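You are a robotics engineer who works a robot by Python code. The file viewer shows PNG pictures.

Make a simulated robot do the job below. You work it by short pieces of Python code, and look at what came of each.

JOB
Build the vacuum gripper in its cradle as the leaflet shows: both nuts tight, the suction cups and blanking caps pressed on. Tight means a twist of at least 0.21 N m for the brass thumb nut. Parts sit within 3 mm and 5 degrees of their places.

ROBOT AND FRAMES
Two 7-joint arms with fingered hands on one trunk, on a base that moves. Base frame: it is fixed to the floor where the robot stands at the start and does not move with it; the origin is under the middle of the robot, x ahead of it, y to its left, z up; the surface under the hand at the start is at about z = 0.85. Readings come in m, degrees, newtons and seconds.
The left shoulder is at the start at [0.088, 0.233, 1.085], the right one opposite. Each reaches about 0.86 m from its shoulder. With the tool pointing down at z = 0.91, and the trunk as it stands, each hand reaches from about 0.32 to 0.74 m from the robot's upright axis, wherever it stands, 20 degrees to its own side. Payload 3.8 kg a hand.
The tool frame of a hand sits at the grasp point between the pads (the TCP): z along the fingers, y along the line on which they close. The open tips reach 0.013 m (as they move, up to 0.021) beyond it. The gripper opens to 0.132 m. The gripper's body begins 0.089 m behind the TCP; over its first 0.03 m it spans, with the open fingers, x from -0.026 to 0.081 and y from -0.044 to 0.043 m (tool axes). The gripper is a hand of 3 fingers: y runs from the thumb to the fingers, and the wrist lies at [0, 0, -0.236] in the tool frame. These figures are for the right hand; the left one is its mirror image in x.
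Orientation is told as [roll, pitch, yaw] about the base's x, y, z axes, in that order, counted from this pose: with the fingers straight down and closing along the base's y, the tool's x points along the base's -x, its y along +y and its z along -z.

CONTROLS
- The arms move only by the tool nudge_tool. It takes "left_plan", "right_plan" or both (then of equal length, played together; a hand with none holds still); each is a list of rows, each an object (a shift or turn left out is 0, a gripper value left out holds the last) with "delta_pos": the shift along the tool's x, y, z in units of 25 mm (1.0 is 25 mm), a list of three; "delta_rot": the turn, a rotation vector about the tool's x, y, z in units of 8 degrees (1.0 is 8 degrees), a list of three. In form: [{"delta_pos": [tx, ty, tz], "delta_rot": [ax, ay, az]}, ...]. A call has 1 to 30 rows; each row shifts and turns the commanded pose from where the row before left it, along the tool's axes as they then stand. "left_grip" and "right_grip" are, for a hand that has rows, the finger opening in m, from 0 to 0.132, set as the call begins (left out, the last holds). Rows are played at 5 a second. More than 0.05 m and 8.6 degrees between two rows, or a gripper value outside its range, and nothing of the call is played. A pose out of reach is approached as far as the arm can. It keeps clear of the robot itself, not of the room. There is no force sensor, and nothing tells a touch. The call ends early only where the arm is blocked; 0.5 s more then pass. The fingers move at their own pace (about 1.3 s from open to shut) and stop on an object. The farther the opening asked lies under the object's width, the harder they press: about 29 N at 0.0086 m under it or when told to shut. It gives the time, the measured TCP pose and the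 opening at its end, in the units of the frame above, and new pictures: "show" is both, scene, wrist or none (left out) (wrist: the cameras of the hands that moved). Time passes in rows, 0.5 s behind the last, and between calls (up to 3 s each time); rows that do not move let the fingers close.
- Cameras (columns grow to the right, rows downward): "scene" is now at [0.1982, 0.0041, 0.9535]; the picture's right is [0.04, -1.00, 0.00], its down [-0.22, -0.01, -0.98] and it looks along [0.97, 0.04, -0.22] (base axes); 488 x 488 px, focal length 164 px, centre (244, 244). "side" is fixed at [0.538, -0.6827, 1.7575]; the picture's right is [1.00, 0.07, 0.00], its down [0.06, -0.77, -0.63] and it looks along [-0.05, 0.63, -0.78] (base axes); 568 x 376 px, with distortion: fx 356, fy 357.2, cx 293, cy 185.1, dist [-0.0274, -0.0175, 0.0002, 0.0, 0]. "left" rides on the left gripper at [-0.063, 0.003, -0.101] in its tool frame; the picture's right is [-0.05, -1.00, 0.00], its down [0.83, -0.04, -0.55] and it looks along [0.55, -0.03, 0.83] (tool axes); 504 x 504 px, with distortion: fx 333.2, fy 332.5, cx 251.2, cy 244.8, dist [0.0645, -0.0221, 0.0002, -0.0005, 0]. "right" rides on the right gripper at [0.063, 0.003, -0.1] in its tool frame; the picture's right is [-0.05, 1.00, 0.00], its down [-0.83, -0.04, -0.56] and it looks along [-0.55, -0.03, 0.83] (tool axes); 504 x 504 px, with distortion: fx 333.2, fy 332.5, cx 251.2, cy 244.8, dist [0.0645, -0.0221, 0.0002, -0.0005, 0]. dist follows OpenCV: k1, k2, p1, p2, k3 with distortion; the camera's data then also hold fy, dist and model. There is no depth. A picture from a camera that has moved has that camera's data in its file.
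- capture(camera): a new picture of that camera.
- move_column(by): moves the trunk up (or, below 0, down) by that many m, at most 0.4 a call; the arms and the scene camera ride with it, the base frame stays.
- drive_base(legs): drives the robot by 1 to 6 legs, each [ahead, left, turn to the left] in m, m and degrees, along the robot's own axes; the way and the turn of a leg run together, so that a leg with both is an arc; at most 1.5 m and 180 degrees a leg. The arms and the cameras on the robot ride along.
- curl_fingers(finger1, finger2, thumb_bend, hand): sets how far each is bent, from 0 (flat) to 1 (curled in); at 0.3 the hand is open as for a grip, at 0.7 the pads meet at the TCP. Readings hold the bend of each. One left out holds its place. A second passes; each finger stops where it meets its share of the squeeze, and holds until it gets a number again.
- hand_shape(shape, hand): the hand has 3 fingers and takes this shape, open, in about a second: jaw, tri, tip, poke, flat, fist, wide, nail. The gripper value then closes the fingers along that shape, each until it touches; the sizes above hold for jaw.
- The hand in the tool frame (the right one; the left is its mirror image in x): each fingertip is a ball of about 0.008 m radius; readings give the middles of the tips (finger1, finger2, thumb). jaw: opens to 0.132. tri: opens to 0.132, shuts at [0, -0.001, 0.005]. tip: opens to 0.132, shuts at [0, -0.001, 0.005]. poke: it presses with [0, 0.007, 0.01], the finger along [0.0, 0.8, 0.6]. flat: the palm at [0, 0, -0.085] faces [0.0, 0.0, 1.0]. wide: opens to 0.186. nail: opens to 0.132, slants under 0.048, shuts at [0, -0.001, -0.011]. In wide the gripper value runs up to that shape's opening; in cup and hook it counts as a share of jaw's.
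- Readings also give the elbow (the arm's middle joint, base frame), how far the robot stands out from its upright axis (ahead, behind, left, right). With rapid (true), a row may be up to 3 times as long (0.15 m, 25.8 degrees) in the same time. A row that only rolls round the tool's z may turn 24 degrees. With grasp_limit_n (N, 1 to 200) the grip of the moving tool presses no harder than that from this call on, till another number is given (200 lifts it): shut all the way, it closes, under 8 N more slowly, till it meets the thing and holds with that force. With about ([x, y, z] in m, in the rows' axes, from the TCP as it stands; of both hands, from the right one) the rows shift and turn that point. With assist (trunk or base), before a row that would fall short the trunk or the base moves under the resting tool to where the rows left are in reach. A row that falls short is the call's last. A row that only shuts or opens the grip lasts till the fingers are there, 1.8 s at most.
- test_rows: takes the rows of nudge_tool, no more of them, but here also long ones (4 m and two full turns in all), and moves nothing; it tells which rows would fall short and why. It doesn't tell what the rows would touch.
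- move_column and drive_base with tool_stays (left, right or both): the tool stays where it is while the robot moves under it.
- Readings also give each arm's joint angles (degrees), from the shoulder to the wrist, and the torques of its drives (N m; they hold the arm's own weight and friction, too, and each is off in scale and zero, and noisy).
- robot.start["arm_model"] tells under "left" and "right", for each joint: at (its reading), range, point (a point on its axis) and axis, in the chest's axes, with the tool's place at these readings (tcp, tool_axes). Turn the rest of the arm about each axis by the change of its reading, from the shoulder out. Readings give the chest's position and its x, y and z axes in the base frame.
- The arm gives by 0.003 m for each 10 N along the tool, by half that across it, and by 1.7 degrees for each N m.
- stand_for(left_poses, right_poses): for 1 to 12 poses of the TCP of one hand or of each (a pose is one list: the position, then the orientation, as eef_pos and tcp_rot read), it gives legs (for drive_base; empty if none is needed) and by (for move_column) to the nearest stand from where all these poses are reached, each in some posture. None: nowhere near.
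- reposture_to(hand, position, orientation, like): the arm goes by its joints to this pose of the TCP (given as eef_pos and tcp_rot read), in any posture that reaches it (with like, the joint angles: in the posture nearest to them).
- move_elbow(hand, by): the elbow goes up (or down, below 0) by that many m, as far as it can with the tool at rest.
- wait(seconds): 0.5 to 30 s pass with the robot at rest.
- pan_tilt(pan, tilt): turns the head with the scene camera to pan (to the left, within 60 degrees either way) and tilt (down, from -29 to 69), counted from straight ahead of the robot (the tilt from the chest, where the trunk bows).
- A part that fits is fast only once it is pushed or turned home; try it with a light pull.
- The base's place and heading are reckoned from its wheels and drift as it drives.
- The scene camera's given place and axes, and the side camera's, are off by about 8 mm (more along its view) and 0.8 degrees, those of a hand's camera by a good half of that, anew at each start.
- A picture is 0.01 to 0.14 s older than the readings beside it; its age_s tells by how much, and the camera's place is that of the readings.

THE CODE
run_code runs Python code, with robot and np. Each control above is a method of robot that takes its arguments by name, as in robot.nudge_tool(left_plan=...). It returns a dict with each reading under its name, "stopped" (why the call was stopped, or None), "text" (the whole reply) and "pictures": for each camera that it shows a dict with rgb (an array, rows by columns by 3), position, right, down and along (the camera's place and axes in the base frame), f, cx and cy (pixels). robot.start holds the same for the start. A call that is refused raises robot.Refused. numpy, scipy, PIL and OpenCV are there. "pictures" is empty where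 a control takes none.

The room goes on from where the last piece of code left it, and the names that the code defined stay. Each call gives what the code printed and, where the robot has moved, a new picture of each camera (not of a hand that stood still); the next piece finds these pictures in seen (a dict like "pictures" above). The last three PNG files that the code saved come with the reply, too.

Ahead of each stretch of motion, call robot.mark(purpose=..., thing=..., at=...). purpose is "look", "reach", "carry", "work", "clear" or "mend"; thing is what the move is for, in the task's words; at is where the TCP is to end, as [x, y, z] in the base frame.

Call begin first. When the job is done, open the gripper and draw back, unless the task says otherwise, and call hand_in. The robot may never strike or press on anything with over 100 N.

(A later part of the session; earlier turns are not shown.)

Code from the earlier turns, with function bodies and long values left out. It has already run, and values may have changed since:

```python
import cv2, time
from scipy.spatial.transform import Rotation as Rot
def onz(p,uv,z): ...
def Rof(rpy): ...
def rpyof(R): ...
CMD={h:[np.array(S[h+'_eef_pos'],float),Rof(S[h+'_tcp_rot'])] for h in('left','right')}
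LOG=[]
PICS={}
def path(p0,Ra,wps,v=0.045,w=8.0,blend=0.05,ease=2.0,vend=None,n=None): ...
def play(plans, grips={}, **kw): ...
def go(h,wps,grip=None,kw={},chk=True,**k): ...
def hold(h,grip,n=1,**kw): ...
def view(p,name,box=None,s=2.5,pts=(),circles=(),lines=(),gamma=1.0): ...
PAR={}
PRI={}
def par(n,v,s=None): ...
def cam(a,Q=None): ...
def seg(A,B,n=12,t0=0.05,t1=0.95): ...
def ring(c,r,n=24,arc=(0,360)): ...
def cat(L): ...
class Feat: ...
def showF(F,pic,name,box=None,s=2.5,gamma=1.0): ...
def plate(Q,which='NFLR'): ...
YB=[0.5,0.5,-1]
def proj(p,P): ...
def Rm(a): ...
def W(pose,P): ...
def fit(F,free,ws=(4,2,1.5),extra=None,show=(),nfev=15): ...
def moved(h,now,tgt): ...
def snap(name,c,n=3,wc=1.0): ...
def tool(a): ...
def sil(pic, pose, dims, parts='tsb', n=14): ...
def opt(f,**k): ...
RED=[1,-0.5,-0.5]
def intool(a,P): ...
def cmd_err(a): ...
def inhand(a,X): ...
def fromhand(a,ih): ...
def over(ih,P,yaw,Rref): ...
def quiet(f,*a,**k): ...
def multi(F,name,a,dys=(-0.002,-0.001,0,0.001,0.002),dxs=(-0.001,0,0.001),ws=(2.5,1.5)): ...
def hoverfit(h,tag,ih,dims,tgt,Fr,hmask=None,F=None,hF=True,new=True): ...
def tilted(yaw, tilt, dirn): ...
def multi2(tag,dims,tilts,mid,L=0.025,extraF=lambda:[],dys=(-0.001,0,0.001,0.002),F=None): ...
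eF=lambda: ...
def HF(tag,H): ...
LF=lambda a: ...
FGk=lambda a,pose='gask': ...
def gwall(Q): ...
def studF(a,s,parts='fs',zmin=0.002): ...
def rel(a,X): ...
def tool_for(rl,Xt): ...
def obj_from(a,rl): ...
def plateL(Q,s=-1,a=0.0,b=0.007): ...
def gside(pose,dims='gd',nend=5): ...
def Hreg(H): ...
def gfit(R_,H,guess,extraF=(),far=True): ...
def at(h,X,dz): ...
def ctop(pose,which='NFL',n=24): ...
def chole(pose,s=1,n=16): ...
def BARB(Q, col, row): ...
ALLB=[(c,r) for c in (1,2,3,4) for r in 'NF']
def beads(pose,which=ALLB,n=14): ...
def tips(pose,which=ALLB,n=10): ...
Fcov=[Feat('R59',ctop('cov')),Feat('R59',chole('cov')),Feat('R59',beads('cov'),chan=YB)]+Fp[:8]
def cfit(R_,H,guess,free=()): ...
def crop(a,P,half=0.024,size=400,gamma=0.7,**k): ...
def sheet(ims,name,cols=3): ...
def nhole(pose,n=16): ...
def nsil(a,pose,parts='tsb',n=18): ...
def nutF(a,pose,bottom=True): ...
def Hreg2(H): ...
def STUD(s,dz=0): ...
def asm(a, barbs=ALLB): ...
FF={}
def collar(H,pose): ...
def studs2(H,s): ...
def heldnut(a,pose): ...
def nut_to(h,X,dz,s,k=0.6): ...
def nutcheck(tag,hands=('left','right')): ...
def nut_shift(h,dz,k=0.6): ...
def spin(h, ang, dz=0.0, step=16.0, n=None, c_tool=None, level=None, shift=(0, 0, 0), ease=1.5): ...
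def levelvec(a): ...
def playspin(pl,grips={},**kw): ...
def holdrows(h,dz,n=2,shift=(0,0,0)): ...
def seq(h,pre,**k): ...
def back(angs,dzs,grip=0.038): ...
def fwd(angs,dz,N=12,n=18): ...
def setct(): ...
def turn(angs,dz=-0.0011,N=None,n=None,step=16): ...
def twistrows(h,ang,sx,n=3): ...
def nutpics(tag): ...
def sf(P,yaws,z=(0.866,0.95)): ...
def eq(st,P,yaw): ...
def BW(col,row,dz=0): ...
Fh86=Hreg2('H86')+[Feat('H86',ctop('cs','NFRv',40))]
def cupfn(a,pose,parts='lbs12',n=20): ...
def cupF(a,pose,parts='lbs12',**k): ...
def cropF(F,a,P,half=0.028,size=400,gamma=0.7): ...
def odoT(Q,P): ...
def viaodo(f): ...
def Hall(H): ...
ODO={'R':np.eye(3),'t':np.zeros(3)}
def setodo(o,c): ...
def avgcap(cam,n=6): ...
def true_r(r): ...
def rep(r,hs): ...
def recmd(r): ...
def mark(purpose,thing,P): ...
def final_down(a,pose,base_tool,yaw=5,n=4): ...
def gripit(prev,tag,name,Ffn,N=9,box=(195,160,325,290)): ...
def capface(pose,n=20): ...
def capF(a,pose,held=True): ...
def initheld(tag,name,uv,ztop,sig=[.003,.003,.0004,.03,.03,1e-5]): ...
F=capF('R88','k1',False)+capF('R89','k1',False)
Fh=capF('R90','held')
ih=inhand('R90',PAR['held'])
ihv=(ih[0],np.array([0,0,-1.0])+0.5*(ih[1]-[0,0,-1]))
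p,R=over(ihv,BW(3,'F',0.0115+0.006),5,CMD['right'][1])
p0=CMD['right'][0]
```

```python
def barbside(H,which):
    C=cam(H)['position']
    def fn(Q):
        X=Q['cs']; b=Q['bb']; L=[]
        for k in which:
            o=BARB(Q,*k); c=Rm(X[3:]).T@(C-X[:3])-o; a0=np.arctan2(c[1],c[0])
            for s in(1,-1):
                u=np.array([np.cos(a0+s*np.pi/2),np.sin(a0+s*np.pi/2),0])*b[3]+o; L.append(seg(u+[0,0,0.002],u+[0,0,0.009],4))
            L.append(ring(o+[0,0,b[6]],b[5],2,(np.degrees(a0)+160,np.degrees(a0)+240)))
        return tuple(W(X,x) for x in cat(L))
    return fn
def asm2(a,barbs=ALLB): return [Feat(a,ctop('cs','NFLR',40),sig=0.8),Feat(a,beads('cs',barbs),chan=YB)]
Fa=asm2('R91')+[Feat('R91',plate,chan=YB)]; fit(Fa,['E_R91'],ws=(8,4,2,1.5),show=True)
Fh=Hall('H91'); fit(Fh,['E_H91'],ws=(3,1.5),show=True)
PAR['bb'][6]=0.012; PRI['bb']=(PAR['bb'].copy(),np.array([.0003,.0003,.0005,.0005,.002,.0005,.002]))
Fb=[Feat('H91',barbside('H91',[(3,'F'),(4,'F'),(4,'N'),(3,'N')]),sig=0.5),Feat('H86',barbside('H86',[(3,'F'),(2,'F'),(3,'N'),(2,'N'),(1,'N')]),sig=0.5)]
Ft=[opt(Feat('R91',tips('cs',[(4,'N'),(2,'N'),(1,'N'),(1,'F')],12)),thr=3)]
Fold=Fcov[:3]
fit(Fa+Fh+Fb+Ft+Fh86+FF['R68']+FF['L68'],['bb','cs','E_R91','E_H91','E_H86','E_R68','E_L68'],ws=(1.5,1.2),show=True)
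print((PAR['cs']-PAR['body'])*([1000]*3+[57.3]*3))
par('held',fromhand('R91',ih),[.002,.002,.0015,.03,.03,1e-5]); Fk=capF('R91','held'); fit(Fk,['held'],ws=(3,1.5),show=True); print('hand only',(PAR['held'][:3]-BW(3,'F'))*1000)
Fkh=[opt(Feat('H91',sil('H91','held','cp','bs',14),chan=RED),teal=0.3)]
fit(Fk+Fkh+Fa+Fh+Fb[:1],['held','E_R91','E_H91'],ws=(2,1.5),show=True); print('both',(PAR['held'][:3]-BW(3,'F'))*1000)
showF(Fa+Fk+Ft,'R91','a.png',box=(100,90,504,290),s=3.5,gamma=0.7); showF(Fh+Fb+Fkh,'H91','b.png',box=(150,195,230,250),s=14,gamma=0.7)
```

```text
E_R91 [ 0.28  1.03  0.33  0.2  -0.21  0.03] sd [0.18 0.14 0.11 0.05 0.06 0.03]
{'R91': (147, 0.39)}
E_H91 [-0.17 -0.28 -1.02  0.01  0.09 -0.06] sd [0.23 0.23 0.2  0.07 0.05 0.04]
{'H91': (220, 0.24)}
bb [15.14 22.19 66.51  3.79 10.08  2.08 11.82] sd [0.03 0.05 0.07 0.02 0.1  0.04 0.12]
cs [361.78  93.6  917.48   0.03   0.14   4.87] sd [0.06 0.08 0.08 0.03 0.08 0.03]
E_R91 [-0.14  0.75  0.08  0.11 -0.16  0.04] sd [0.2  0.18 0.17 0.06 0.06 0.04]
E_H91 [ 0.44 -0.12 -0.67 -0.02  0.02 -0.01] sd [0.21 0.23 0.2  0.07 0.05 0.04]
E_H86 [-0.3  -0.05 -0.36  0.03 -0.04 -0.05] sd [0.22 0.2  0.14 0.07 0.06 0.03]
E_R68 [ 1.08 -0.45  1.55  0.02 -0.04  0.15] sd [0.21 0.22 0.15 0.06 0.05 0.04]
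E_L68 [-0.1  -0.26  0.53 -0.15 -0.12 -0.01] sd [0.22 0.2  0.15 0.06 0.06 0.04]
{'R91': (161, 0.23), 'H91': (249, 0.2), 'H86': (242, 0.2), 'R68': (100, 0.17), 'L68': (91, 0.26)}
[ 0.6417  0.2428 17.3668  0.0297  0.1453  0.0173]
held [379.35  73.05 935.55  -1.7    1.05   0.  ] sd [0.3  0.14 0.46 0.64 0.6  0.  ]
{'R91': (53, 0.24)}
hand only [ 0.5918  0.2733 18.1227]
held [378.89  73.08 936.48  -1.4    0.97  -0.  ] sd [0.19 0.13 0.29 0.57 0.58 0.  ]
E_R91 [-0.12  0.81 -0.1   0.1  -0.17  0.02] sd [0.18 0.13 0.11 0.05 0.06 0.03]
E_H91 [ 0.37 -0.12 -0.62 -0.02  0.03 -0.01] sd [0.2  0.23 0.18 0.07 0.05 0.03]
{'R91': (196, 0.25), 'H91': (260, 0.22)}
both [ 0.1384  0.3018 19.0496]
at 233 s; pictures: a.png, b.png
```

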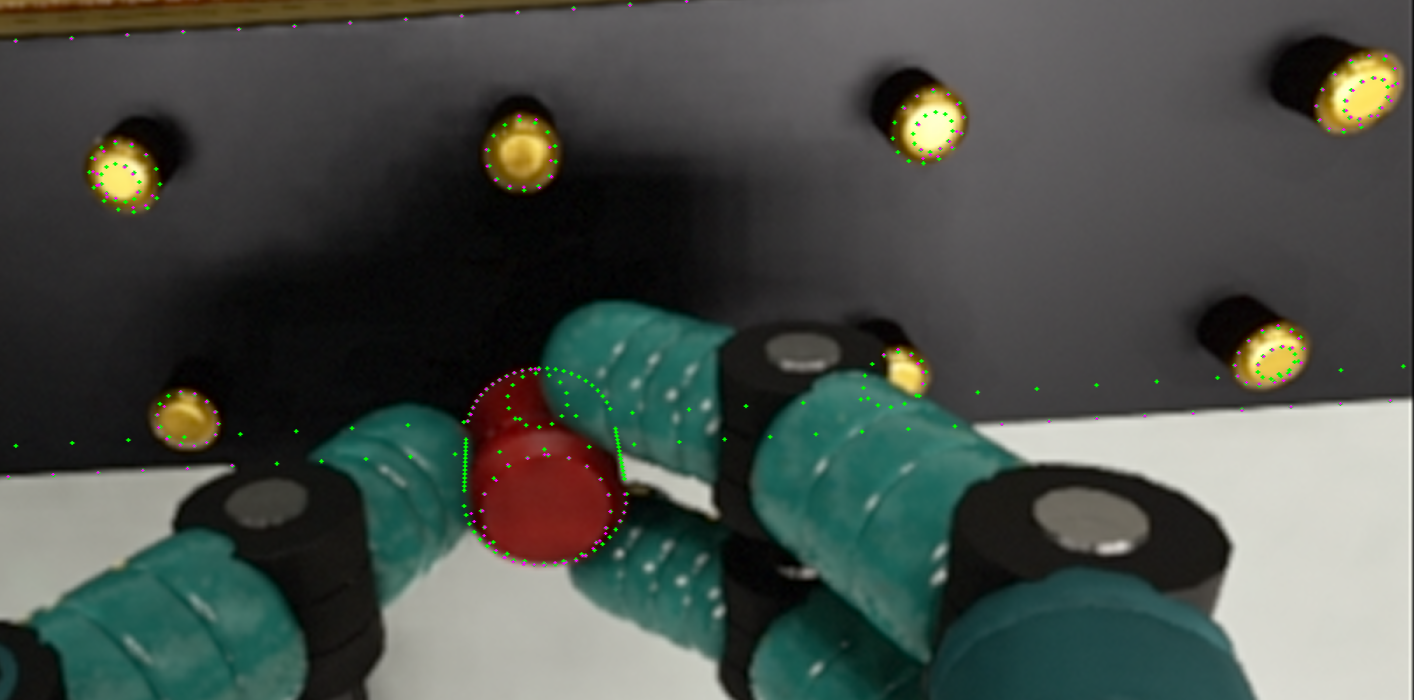

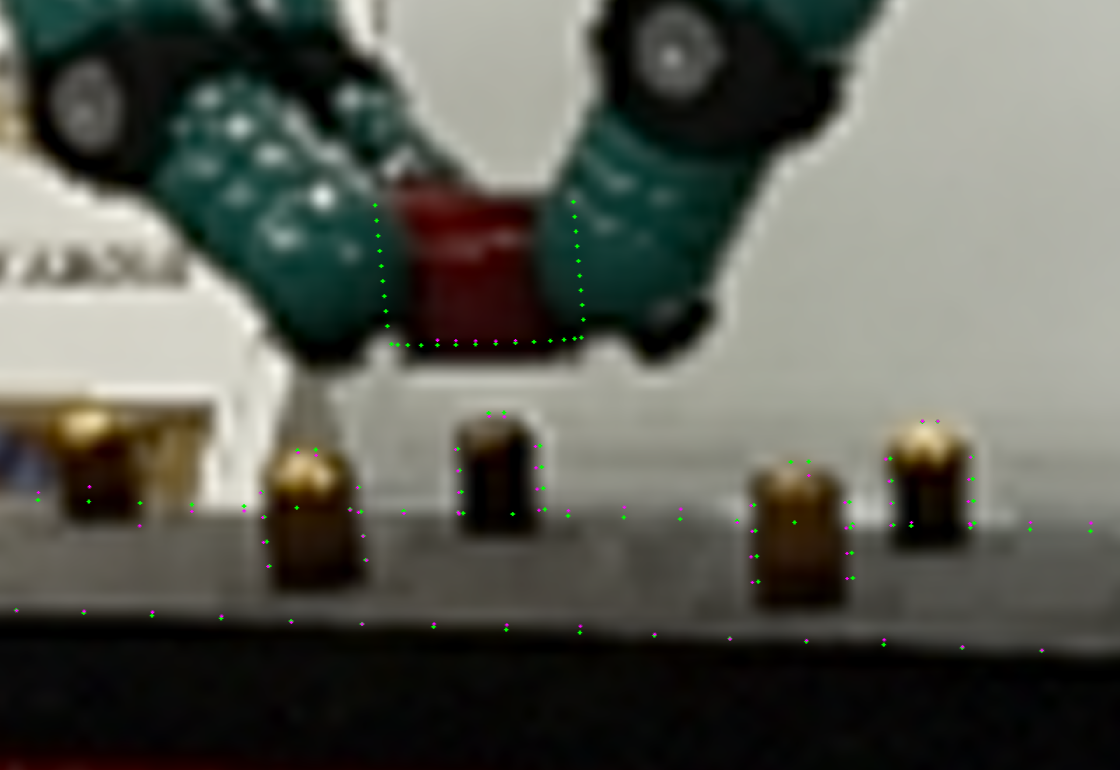

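```python
def fitheld(tag,kind,bk,guess_ih,show=True,others=(),sig=[.002,.002,.002,.03,.03,1e-5],vis=ALLB):
    a='R%s'%tag; H='H%s'%tag; snap(a,'right'); snap(H,'scene')
    Fa=asm2(a,vis)+[Feat(a,plate,chan=YB)]; quiet(fit,Fa,['E_'+a],ws=(6,3,1.5))
    if 'EH0' in globals(): par('E_'+H,EH0,np.repeat([0.0007,0.0015],3))
    Fh=Hall(H); quiet(fit,Fh,['E_'+H],ws=(3,1.5))
    par('held',fromhand(a,guess_ih),sig); Fk=(capF if kind=='cap' else cupH)(a,'held'); quiet(fit,Fk,['held'],ws=(4,2,1.5)); h0=(PAR['held'][:3]-BW(*bk))*1000
    Fkh=(capHead if kind=='cap' else cupHead)(H,'held')
    quiet(fit,Fk+Fkh+Fa+Fh,['held','E_'+a,'E_'+H],ws=(2,1.5)); ih_=inhand(a,PAR['held'])
    print('hand only',np.round(h0,1),'both',np.round((PAR['held'][:3]-BW(*bk))*1000,1),'tilt',np.round(np.degrees(PAR['held'][3:5]),1),'in hand',np.round(ih_[0]*1000,1),np.round(ih_[1],3),'E',np.round(PAR['E_'+a][:3]*1000,1))
    if show:
        u=np.round(proj(cam(H),BW(*bk,0.015))).astype(int)
        sheet([showF(Fa+Fk,a,None,box=(175,150,335,310),s=4,gamma=0.6),showF(Fh+Fkh,H,None,box=(u[0]-32,u[1]-32,u[0]+32,u[1]+32),s=10,gamma=0.6)],'a.png',2)
    return ih_
def capHead(H,pose):
    C=cam(H)['position']
    def fn(Q):
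        X=Q[pose]; c=Rm(X[3:]).T@(C-X[:3]); a0=np.degrees(np.arctan2(c[1],c[0])); L=[ring([0,0,0],Q['cp'][0],7,(a0-35,a0+47)),ring([0,0,Q['cf'][1]],Q['cf'][0],5,(a0+150,a0+225))]
        return tuple(W(X,x) for x in cat(L))
    return [opt(Feat(H,fn),teal=0.3)]
EH0=PAR['E_H91'].copy()
def place_rows(X,bk,dzs,k=0.6):
    now=X.copy(); now[3:5]*=k
    return [moved('right',now,np.r_[BW(*bk,dz),0,0,0]) for dz in dzs]
X=PAR['held'].copy(); X[:3]=BW(3,'F')+[0.0005,0.0003,0.0178]
w=place_rows(X,(3,'F'),[0.014,0.006])
mark('carry','red blanking cap',w[-1][0])
go('right',w,v=0.004,blend=0.002)
ih=fitheld(92,'cap',(3,'F'),ih)
```

```text
t=234.6 right pos [0.3784, 0.0724, 0.9379] rot [1.6, -0.8, 5.3] gap 0.0079 err mm [0.8 0.8 0.5] deg [-0.2  0.1  0.3]
   q [117.9, 74.9, -69.1, 130.7, 106.1, -90.4, 45.6] tau [9.89, 2.89, 4.9, -1.31, 0.04, -0.16, -0.01] bend [0.71, 0.7, 0.68] tips [[0.0117, 0.0076, 0.004], [-0.0124, 0.0091, 0.0034], [0.0, -0.0087, 0.0026]]
hand only [-1.1  0.5  9.5] both [-0.9  0.6  8.6] tilt [-1.1  1.7] in hand [-0.2  1.9 11.8] [-0.044  0.043 -0.998] E [-0.7  0.3 -0.3]
at 235 s; pictures: scene, right, side, a.png
```

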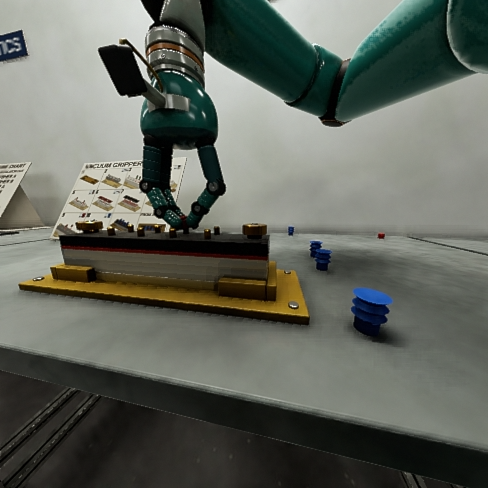

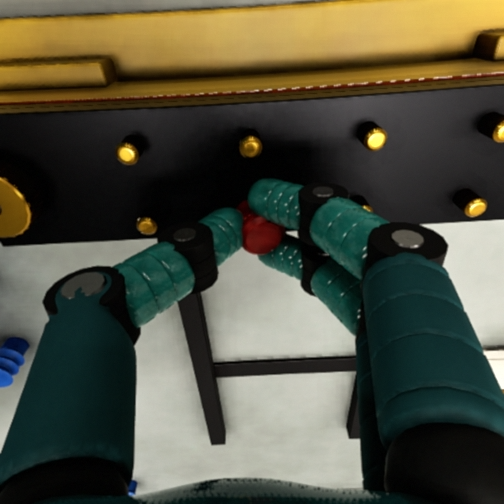

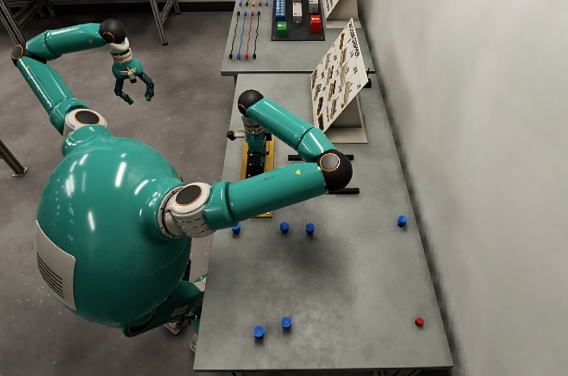

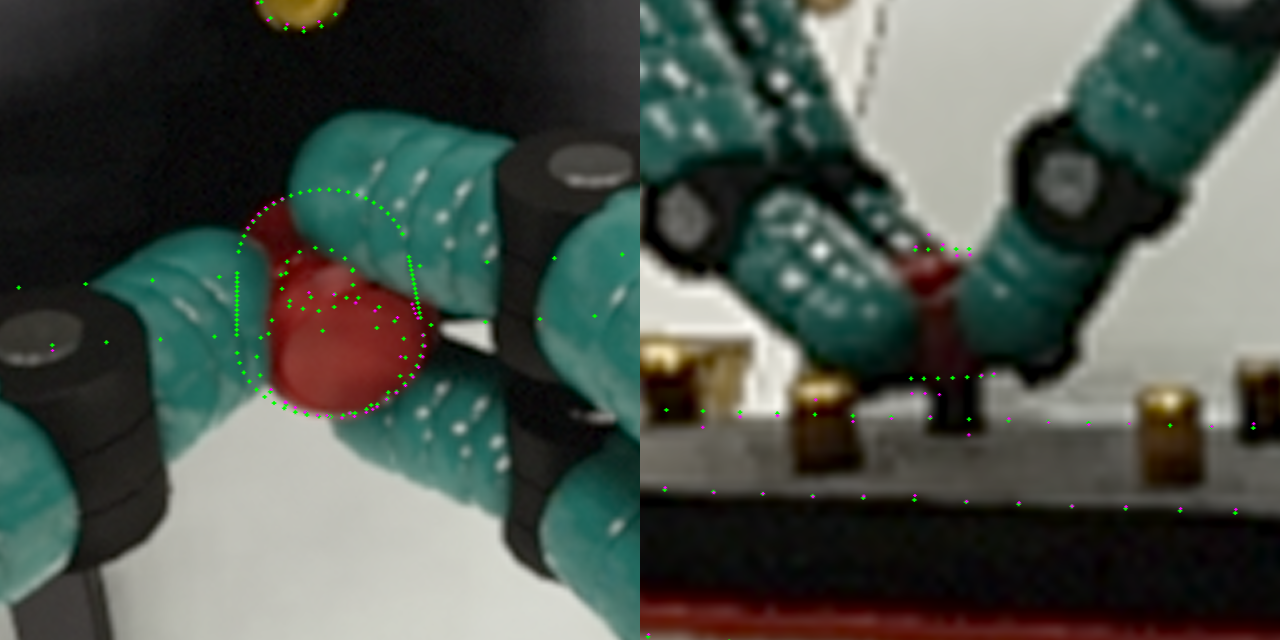

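```python
snap('R92b','right',5); snap('H92b','scene',5); PAR['E_R92b']=PAR['E_R92'].copy(); PAR['E_H92b']=PAR['E_H92'].copy()
B=BW(3,'F')
sheet([view(cam(a),None,box=(215,175,305,265),s=7,gamma=0.55) for a in('R91','R92b')]+[view(cam(a),None,box=(163,200,208,245),s=14,gamma=0.55) for a in('H91','H92b')],'a.png',2)
sheet([view(cam('R92b'),None,box=(215,175,305,265),s=7,gamma=0.55,circles=[(B+[0,0,0.0065],0.009),(B+[0,0,0.023],0.007)]),view(cam('H92b'),None,box=(163,200,208,245),s=14,gamma=0.55,circles=[(B+[0,0,0.0065],0.009),(B+[0,0,0.023],0.007)])],'b.png',2)
```

```text
at 235 s; pictures: a.png, b.png
```

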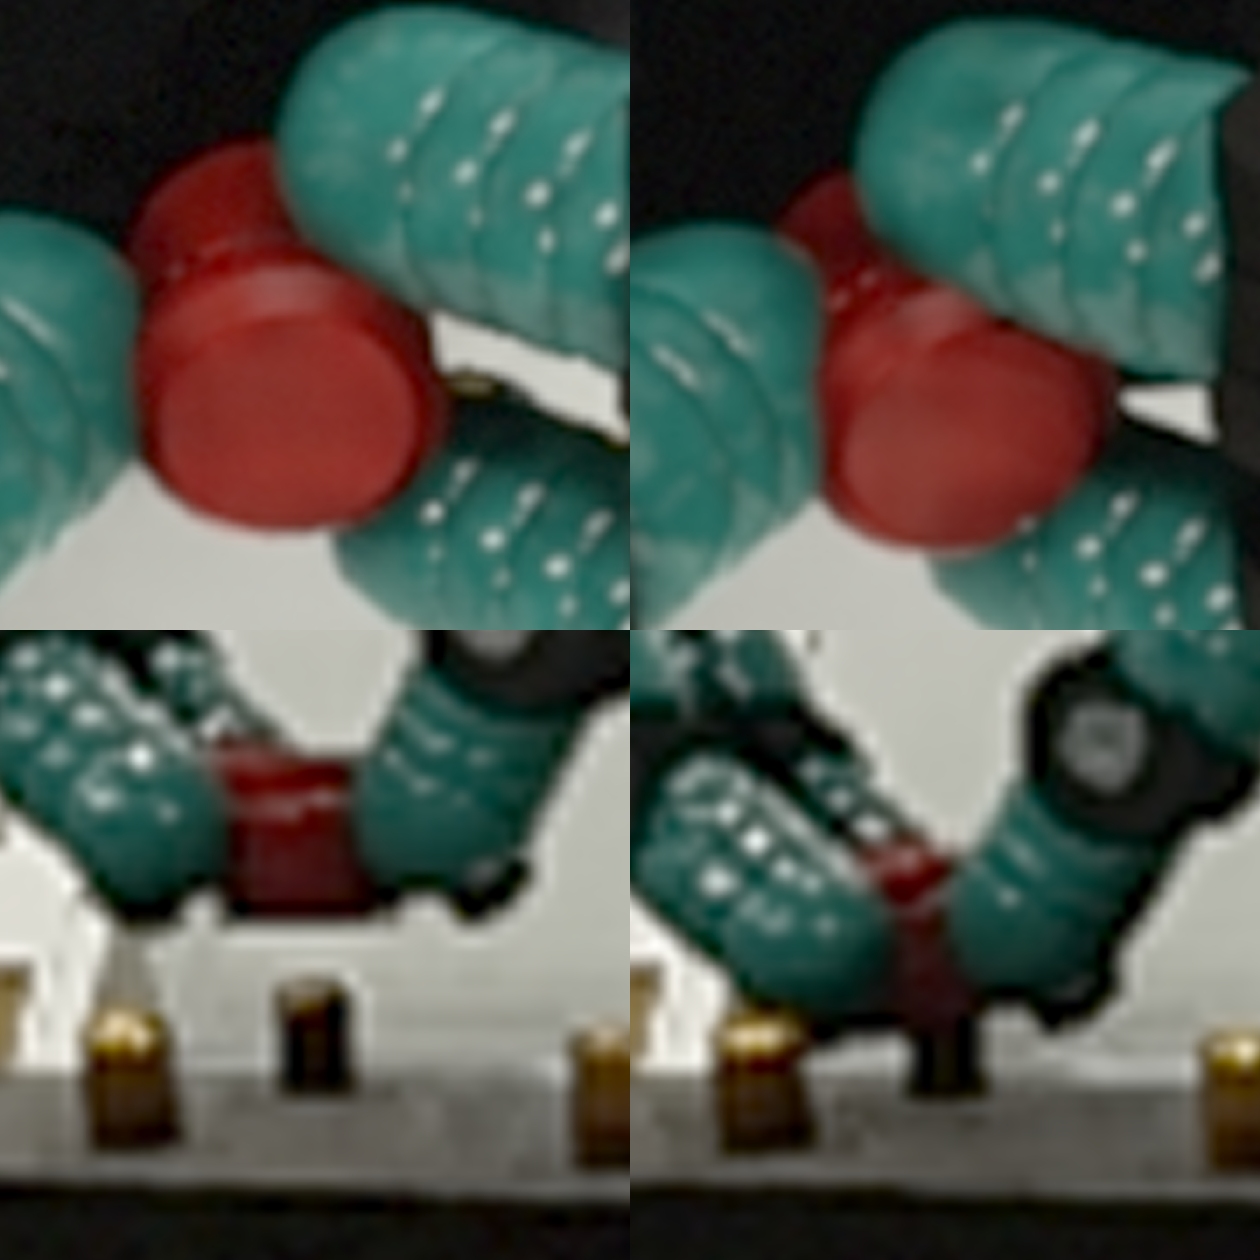

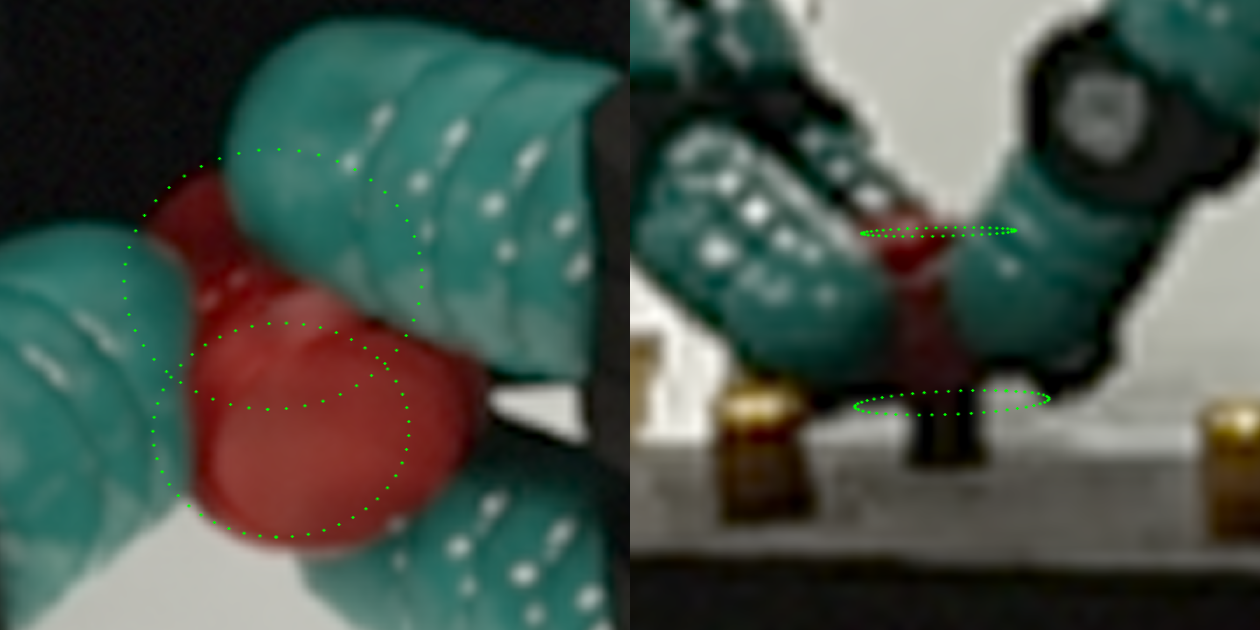

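```python
mark('mend','red blanking cap',CMD['right'][0])
hold('right',0.016,n=2)
def look(tag,bk,zs=(0.0,0.0165),rs=(0.009,0.007),hb=24,box=(205,165,315,275)):
    a='R%s'%tag; H='H%s'%tag; snap(a,'right',4); snap(H,'scene',4)
    quiet(fit,asm2(a)+[Feat(a,plate,chan=YB)],['E_'+a],ws=(6,3,1.5)); par('E_'+H,EH0,np.repeat([0.0007,0.0015],3)); quiet(fit,Hall(H),['E_'+H],ws=(3,1.5))
    B=BW(*bk); u=np.round(proj(cam(H),B+[0,0,0.016])).astype(int); c=[(B+[0,0,z],r) for z,r in zip(zs,rs)]
    sheet([view(cam(a),None,box=box,s=660/(box[2]-box[0]),gamma=0.55,circles=c),view(cam(H),None,box=(u[0]-hb,u[1]-hb,u[0]+hb,u[1]+hb),s=660/(2*hb)+1e-6,gamma=0.55,circles=c)],'a.png',2)
look(93,(3,'F'),zs=(0.007,0.0235))
```

```text
t=236.1 right pos [0.3787, 0.0722, 0.9374] rot [1.5, -0.9, 5.1] gap 0.0163 err mm [ 1.1  0.6 -0. ] deg [-0.3 -0.   0.1]
   q [117.8, 75.0, -69.2, 130.7, 106.0, -90.4, 45.6] tau [10.56, 2.42, 5.78, -1.58, -0.11, 0.12, 0.0] bend [0.66, 0.66, 0.65] tips [[0.0121, 0.0149, 0.0058], [-0.0122, 0.0153, 0.0051], [-0.001, -0.0165, 0.004]]
at 236 s; pictures: scene, right, side, a.png
```

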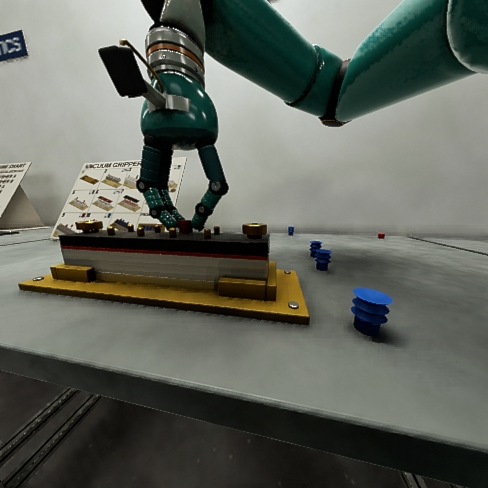

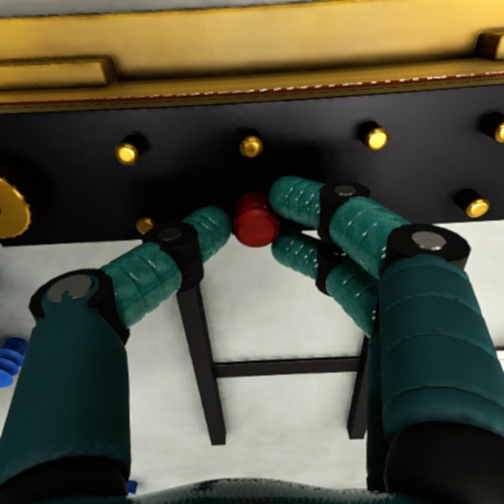

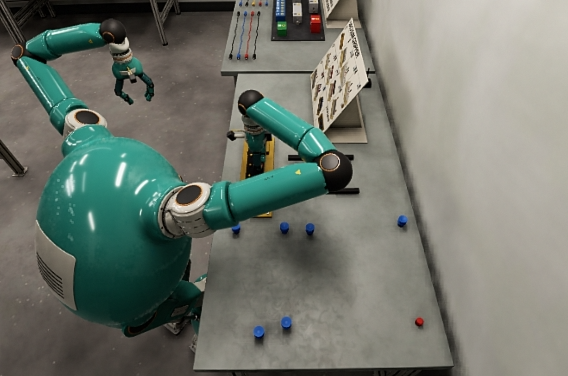

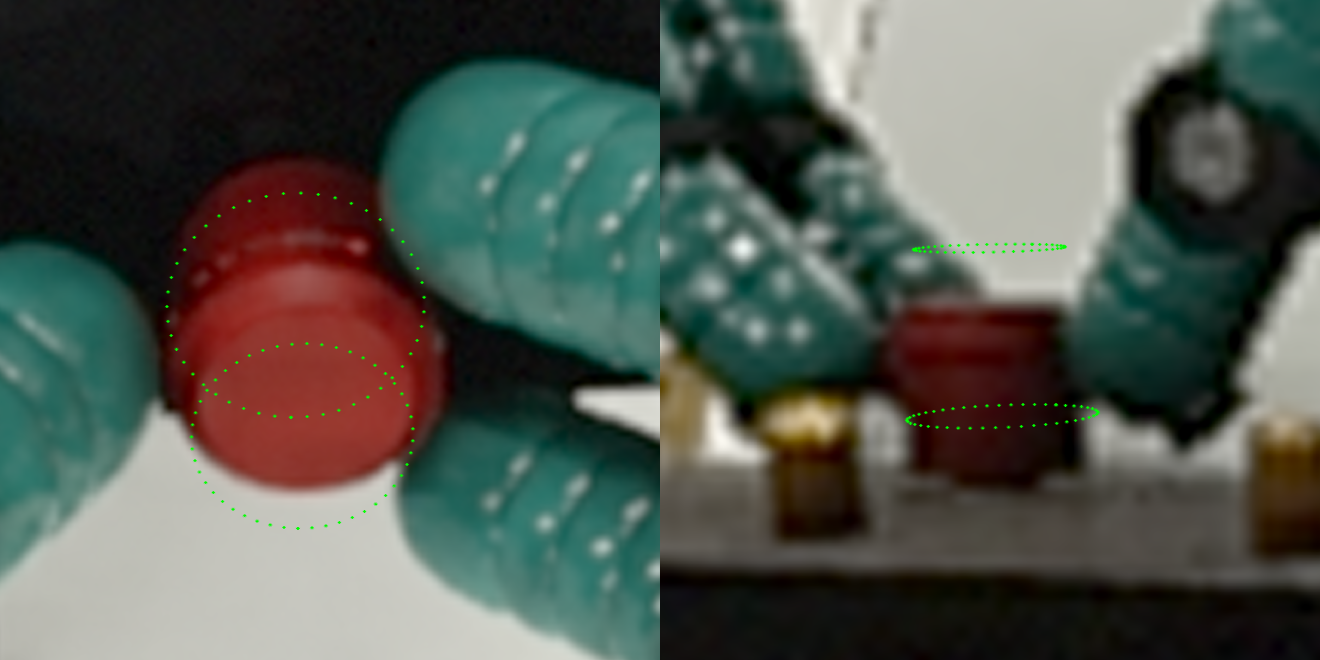

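```python
mark('work','red blanking cap',CMD['right'][0]-[0,0,0.004])
p,R=CMD['right']; R2=Rof([0.6,-0.3,5])
rows=[(p+[0,0,0.0],R)]*2+path(p,R,[(p-[0,0,0.0065],R2)],n=3)
play({'right':rows},{'right':0.008},grasp_limit_n=12)
look(94,(3,'F'))
```

```text
t=238.0 right pos [0.378, 0.0719, 0.9331] rot [0.8, -0.2, 4.9] gap 0.0101 err mm [0.4 0.3 2.2] deg [ 0.2  0.1 -0.1]
   q [117.2, 74.7, -69.5, 130.2, 106.2, -90.2, 45.5] tau [9.12, 2.87, 5.11, -1.46, -0.59, 0.63, -0.02] bend [0.7, 0.69, 0.68] tips [[0.0117, 0.0089, 0.0037], [-0.0117, 0.0113, 0.0025], [0.0001, -0.0106, 0.0025]]
at 238 s; pictures: scene, right, side, a.png
```

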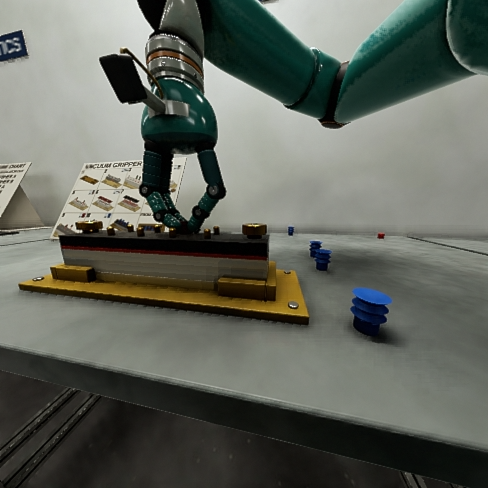

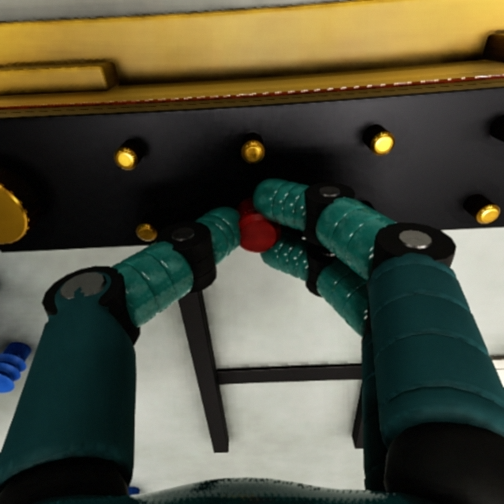

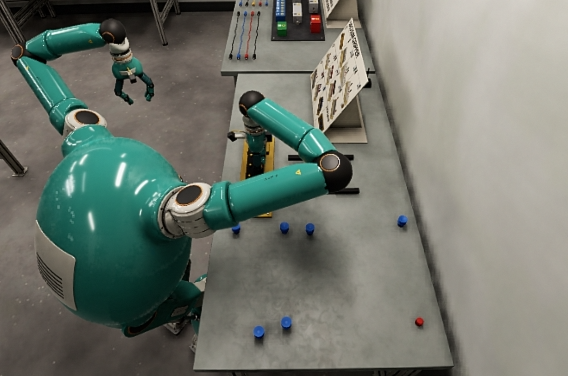

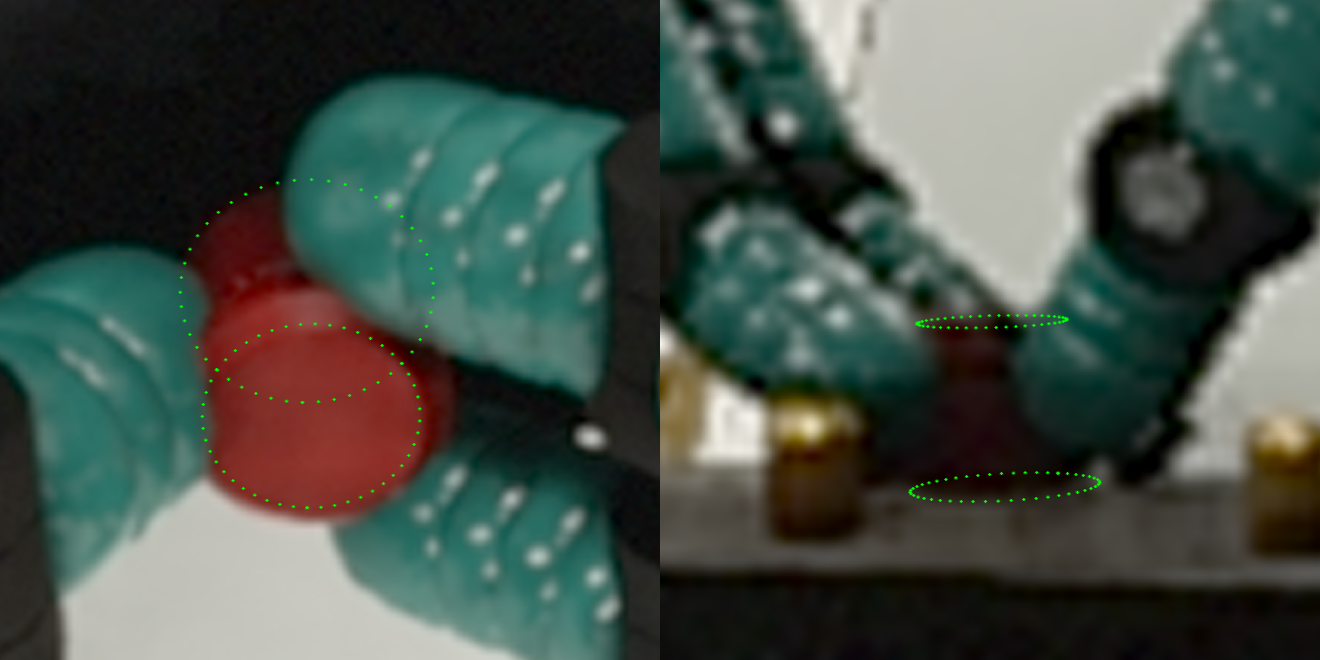

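```python
def onbarb(name,bk,z0=0.001,sz=0.003): par(name,np.r_[BW(*bk,z0),0,0,0],[.0004,.0004,sz,.015,.015,1e-5])
def capheight(tag,bk,held=False,z0=0.001):
    a='R%s'%tag; H='H%s'%tag; onbarb('ob',bk,z0)
    F=capF(a,'ob',True); quiet(fit,F,['ob'],ws=(3,1.5)); h0=(PAR['ob'][:3]-BW(*bk))*1000
    Fh=capHead(H,'ob'); quiet(fit,F+Fh,['ob'],ws=(1.5,1.2)); print(tag,'hand',np.round(h0,2),'both',np.round((PAR['ob'][:3]-BW(*bk))*1000,2),np.round(np.degrees(PAR['ob'][3:5]),1))
    u=np.round(proj(cam(H),BW(*bk,0.01))).astype(int)
    return [cropF(F,a,BW(*bk,0.008),0.02,500,0.55),cv2.resize(showF(Fh,H,None,(u[0]-16,u[1]-16,u[0]+16,u[1]+16),15,gamma=0.5),(500,500))]
sheet(capheight(93,(3,'F'),z0=0.002)+capheight(94,(3,'F')),'a.png',2)
```

```text
93 hand [-0.1   0.41  2.26] both [0.22 0.42 1.63] [-0.1  0.5]
94 hand [-0.37  0.08  1.79] both [0.34 0.06 0.56] [-0.6 -0.2]
at 238 s; pictures: a.png
```

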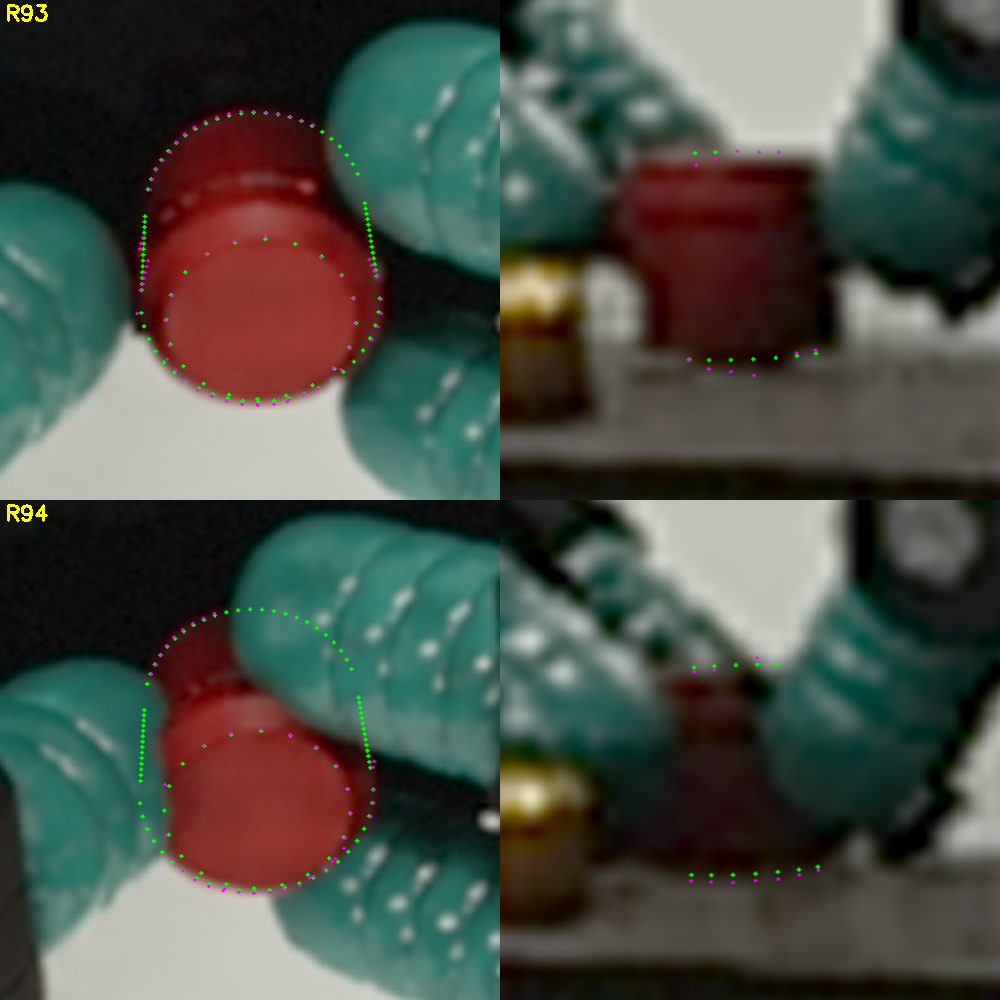

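```python
AM=robot.start['arm_model']['right']
def jac(q,r):
    A=np.array(AM['axis'],float); P=np.array(AM['point'],float); T=np.array(AM['tcp'],float); d=np.radians(np.array(q)-np.array(AM['at']))
    for i in range(7):
        Rr=Rot.from_rotvec(A[i]/np.linalg.norm(A[i])*d[i]).as_matrix(); P[i+1:]=(P[i+1:]-P[i])@Rr.T+P[i]; A[i+1:]=A[i+1:]@Rr.T; T=Rr@(T-P[i])+P[i]
    C=ODO['R']@np.array(r['chest axes']).T
    return (C@np.cross(A,T-P).T).T   # tau = J @ F (force by the hand)
def force(r,r0s):
    t0=np.mean([l['right_joint torques'] for l in r0s],0); J=jac(r['right_joint angles'],r); sg=np.array([.35,.35,.25,.25,.08,.08,.04])
    F=np.linalg.lstsq(J/sg[:,None],(np.array(r['right_joint torques'])-t0)/sg,rcond=None)[0]; return np.round(F,1)
base=[LOG[-4],LOG[-2]]; print([l['t'] for l in base],force(LOG[-1],base),force(LOG[-3],base))
p,R=CMD['right']; e=cmd_err('R94'); print(e)
B=BW(3,'F'); off=np.array([-0.001,-0.0005,0.0005])   # commanded minus real, in free air
Rv=Rof([0.3,0,5]); top=np.r_[B[:2],B[2]+0.0165]+off-Rv@np.array([0,0.001,0])
mark('work','red blanking cap',top+[0,0,0.008])
play({'right':[(p+[0,0,0.003],R)]+path(p+[0,0,0.003],R,[(top+[0,0,0.018],Rv)],n=3)},{'right':0.02})
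base=[LOG[-1]]
look(95,(3,'F')); sheet(capheight(95,(3,'F')),'b.png',2)
```

```text
[233.3, 236.1] [-0.1  2.7 -4.1] [ 0.8 -1.3 -1.1]
[ 0.0003 -0.0012  0.0019]
t=239.3 right pos [0.3771, 0.0728, 0.9509] rot [0.3, -0.3, 4.9] gap 0.0185 err mm [-0.7  1.5 -1.5] deg [ 0.  -0.3 -0.1]
   q [119.1, 74.6, -68.1, 128.5, 109.1, -92.6, 44.9] tau [10.51, 2.39, 5.73, -1.6, -0.11, 0.07, 0.03] bend [0.65, 0.65, 0.65] tips [[0.0128, 0.0172, 0.0053], [-0.0118, 0.0159, 0.0049], [-0.0003, -0.0179, 0.0041]]
95 hand [-0.38 -0.02  1.58] both [ 0.1  -0.05  0.4 ] [0.2 1.2]
at 239 s; pictures: scene, right, side, a.png, b.png
```

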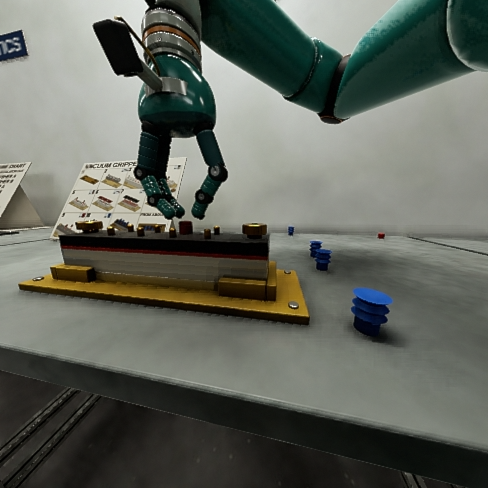

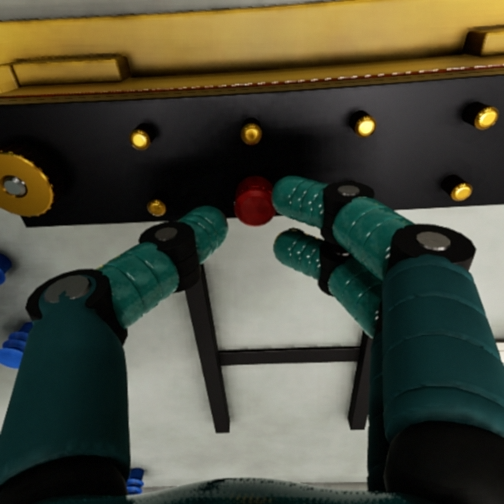

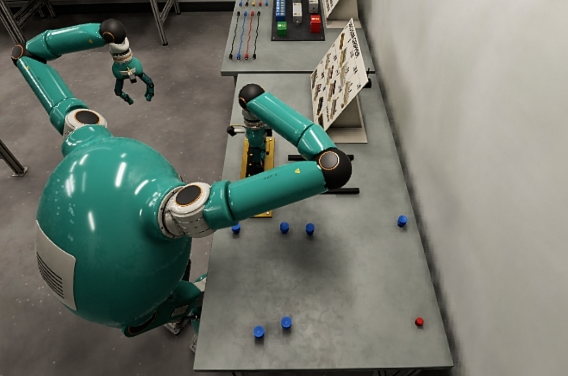

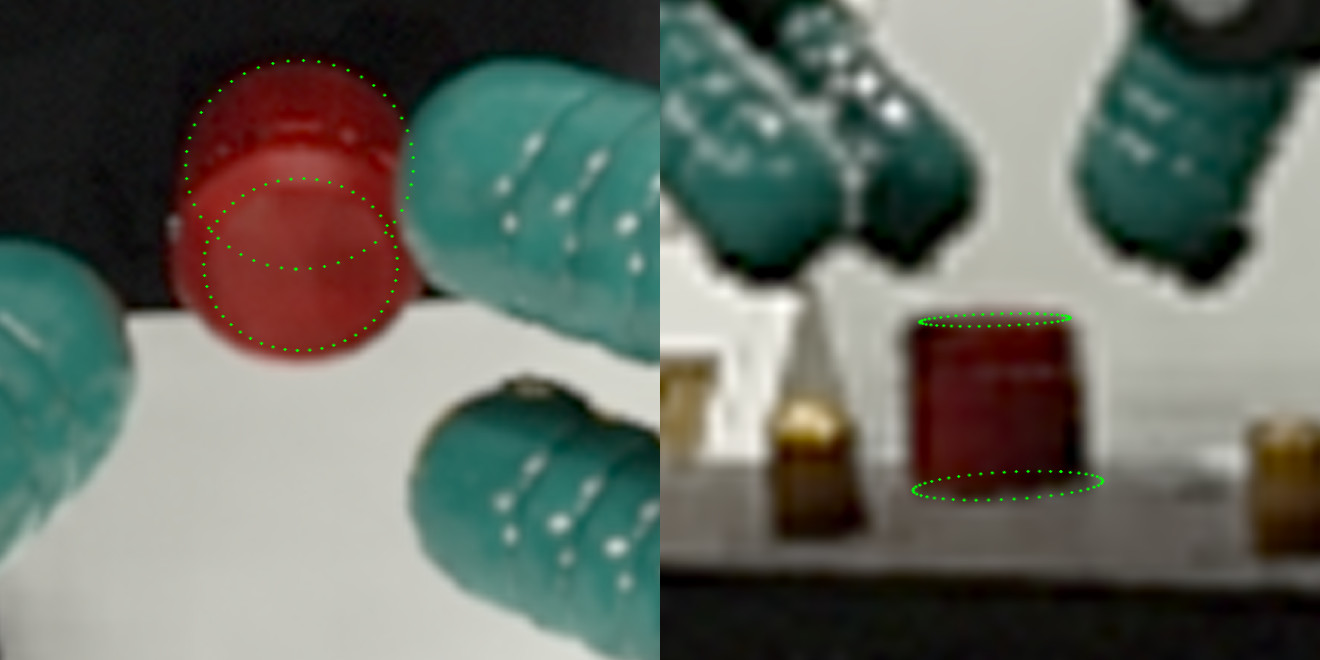

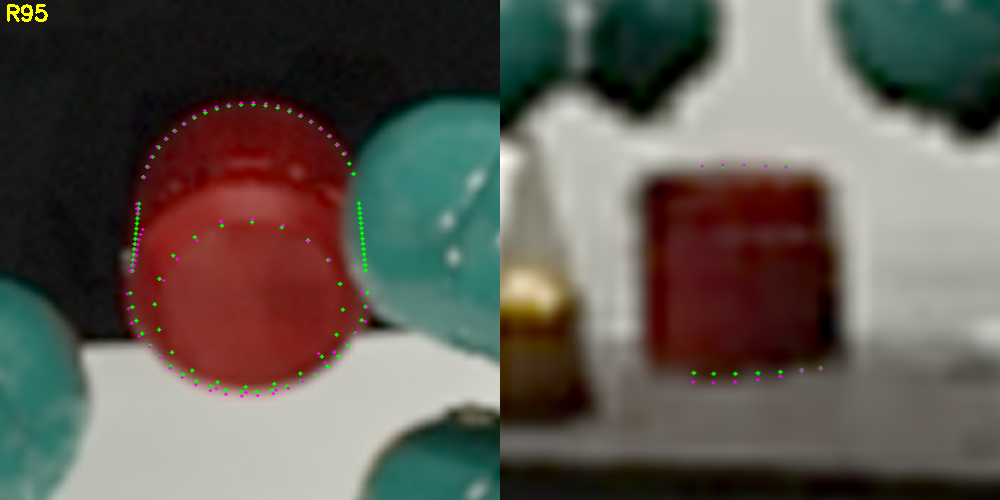

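```python
p,R=CMD['right']; t,Q=tool('R95'); d=np.r_[B[:2],0]-Q@np.array([0,0.001,0])-np.r_[t[:2],0]; d[2]=0; print(d,t)
zt=B[2]+0.017; dz=(zt+0.0095-0.009)-t[2]
rows=[(p+d,R)]*2+path(p+d,R,[(p+d+[0,0,dz],R)],n=4)
play({'right':rows},{'right':0.0},grasp_limit_n=12)
print('force',force(LOG[-1],base))
look(96,(3,'F'))
```

```text
[0.0005 0.0008 0.    ] [0.3783 0.071  0.9525]
t=241.5 right pos [0.3793, 0.0728, 0.9466] rot [0.7, 0.0, 4.8] gap 0.0001 err mm [ 1.   0.7 11.8] deg [ 0.4  0.  -0.2]
   q [118.1, 74.8, -68.0, 128.6, 108.3, -92.0, 44.5] tau [1.64, -1.31, -1.99, 0.47, -0.47, 1.35, -0.02] bend [0.72, 0.72, 0.71] tips [[0.0123, 0.0037, 0.0038], [-0.0125, 0.0045, 0.0042], [-0.0003, -0.0027, 0.002]]
force [ -3.    5.1 -31.7]
at 242 s; pictures: scene, right, side, a.png
```

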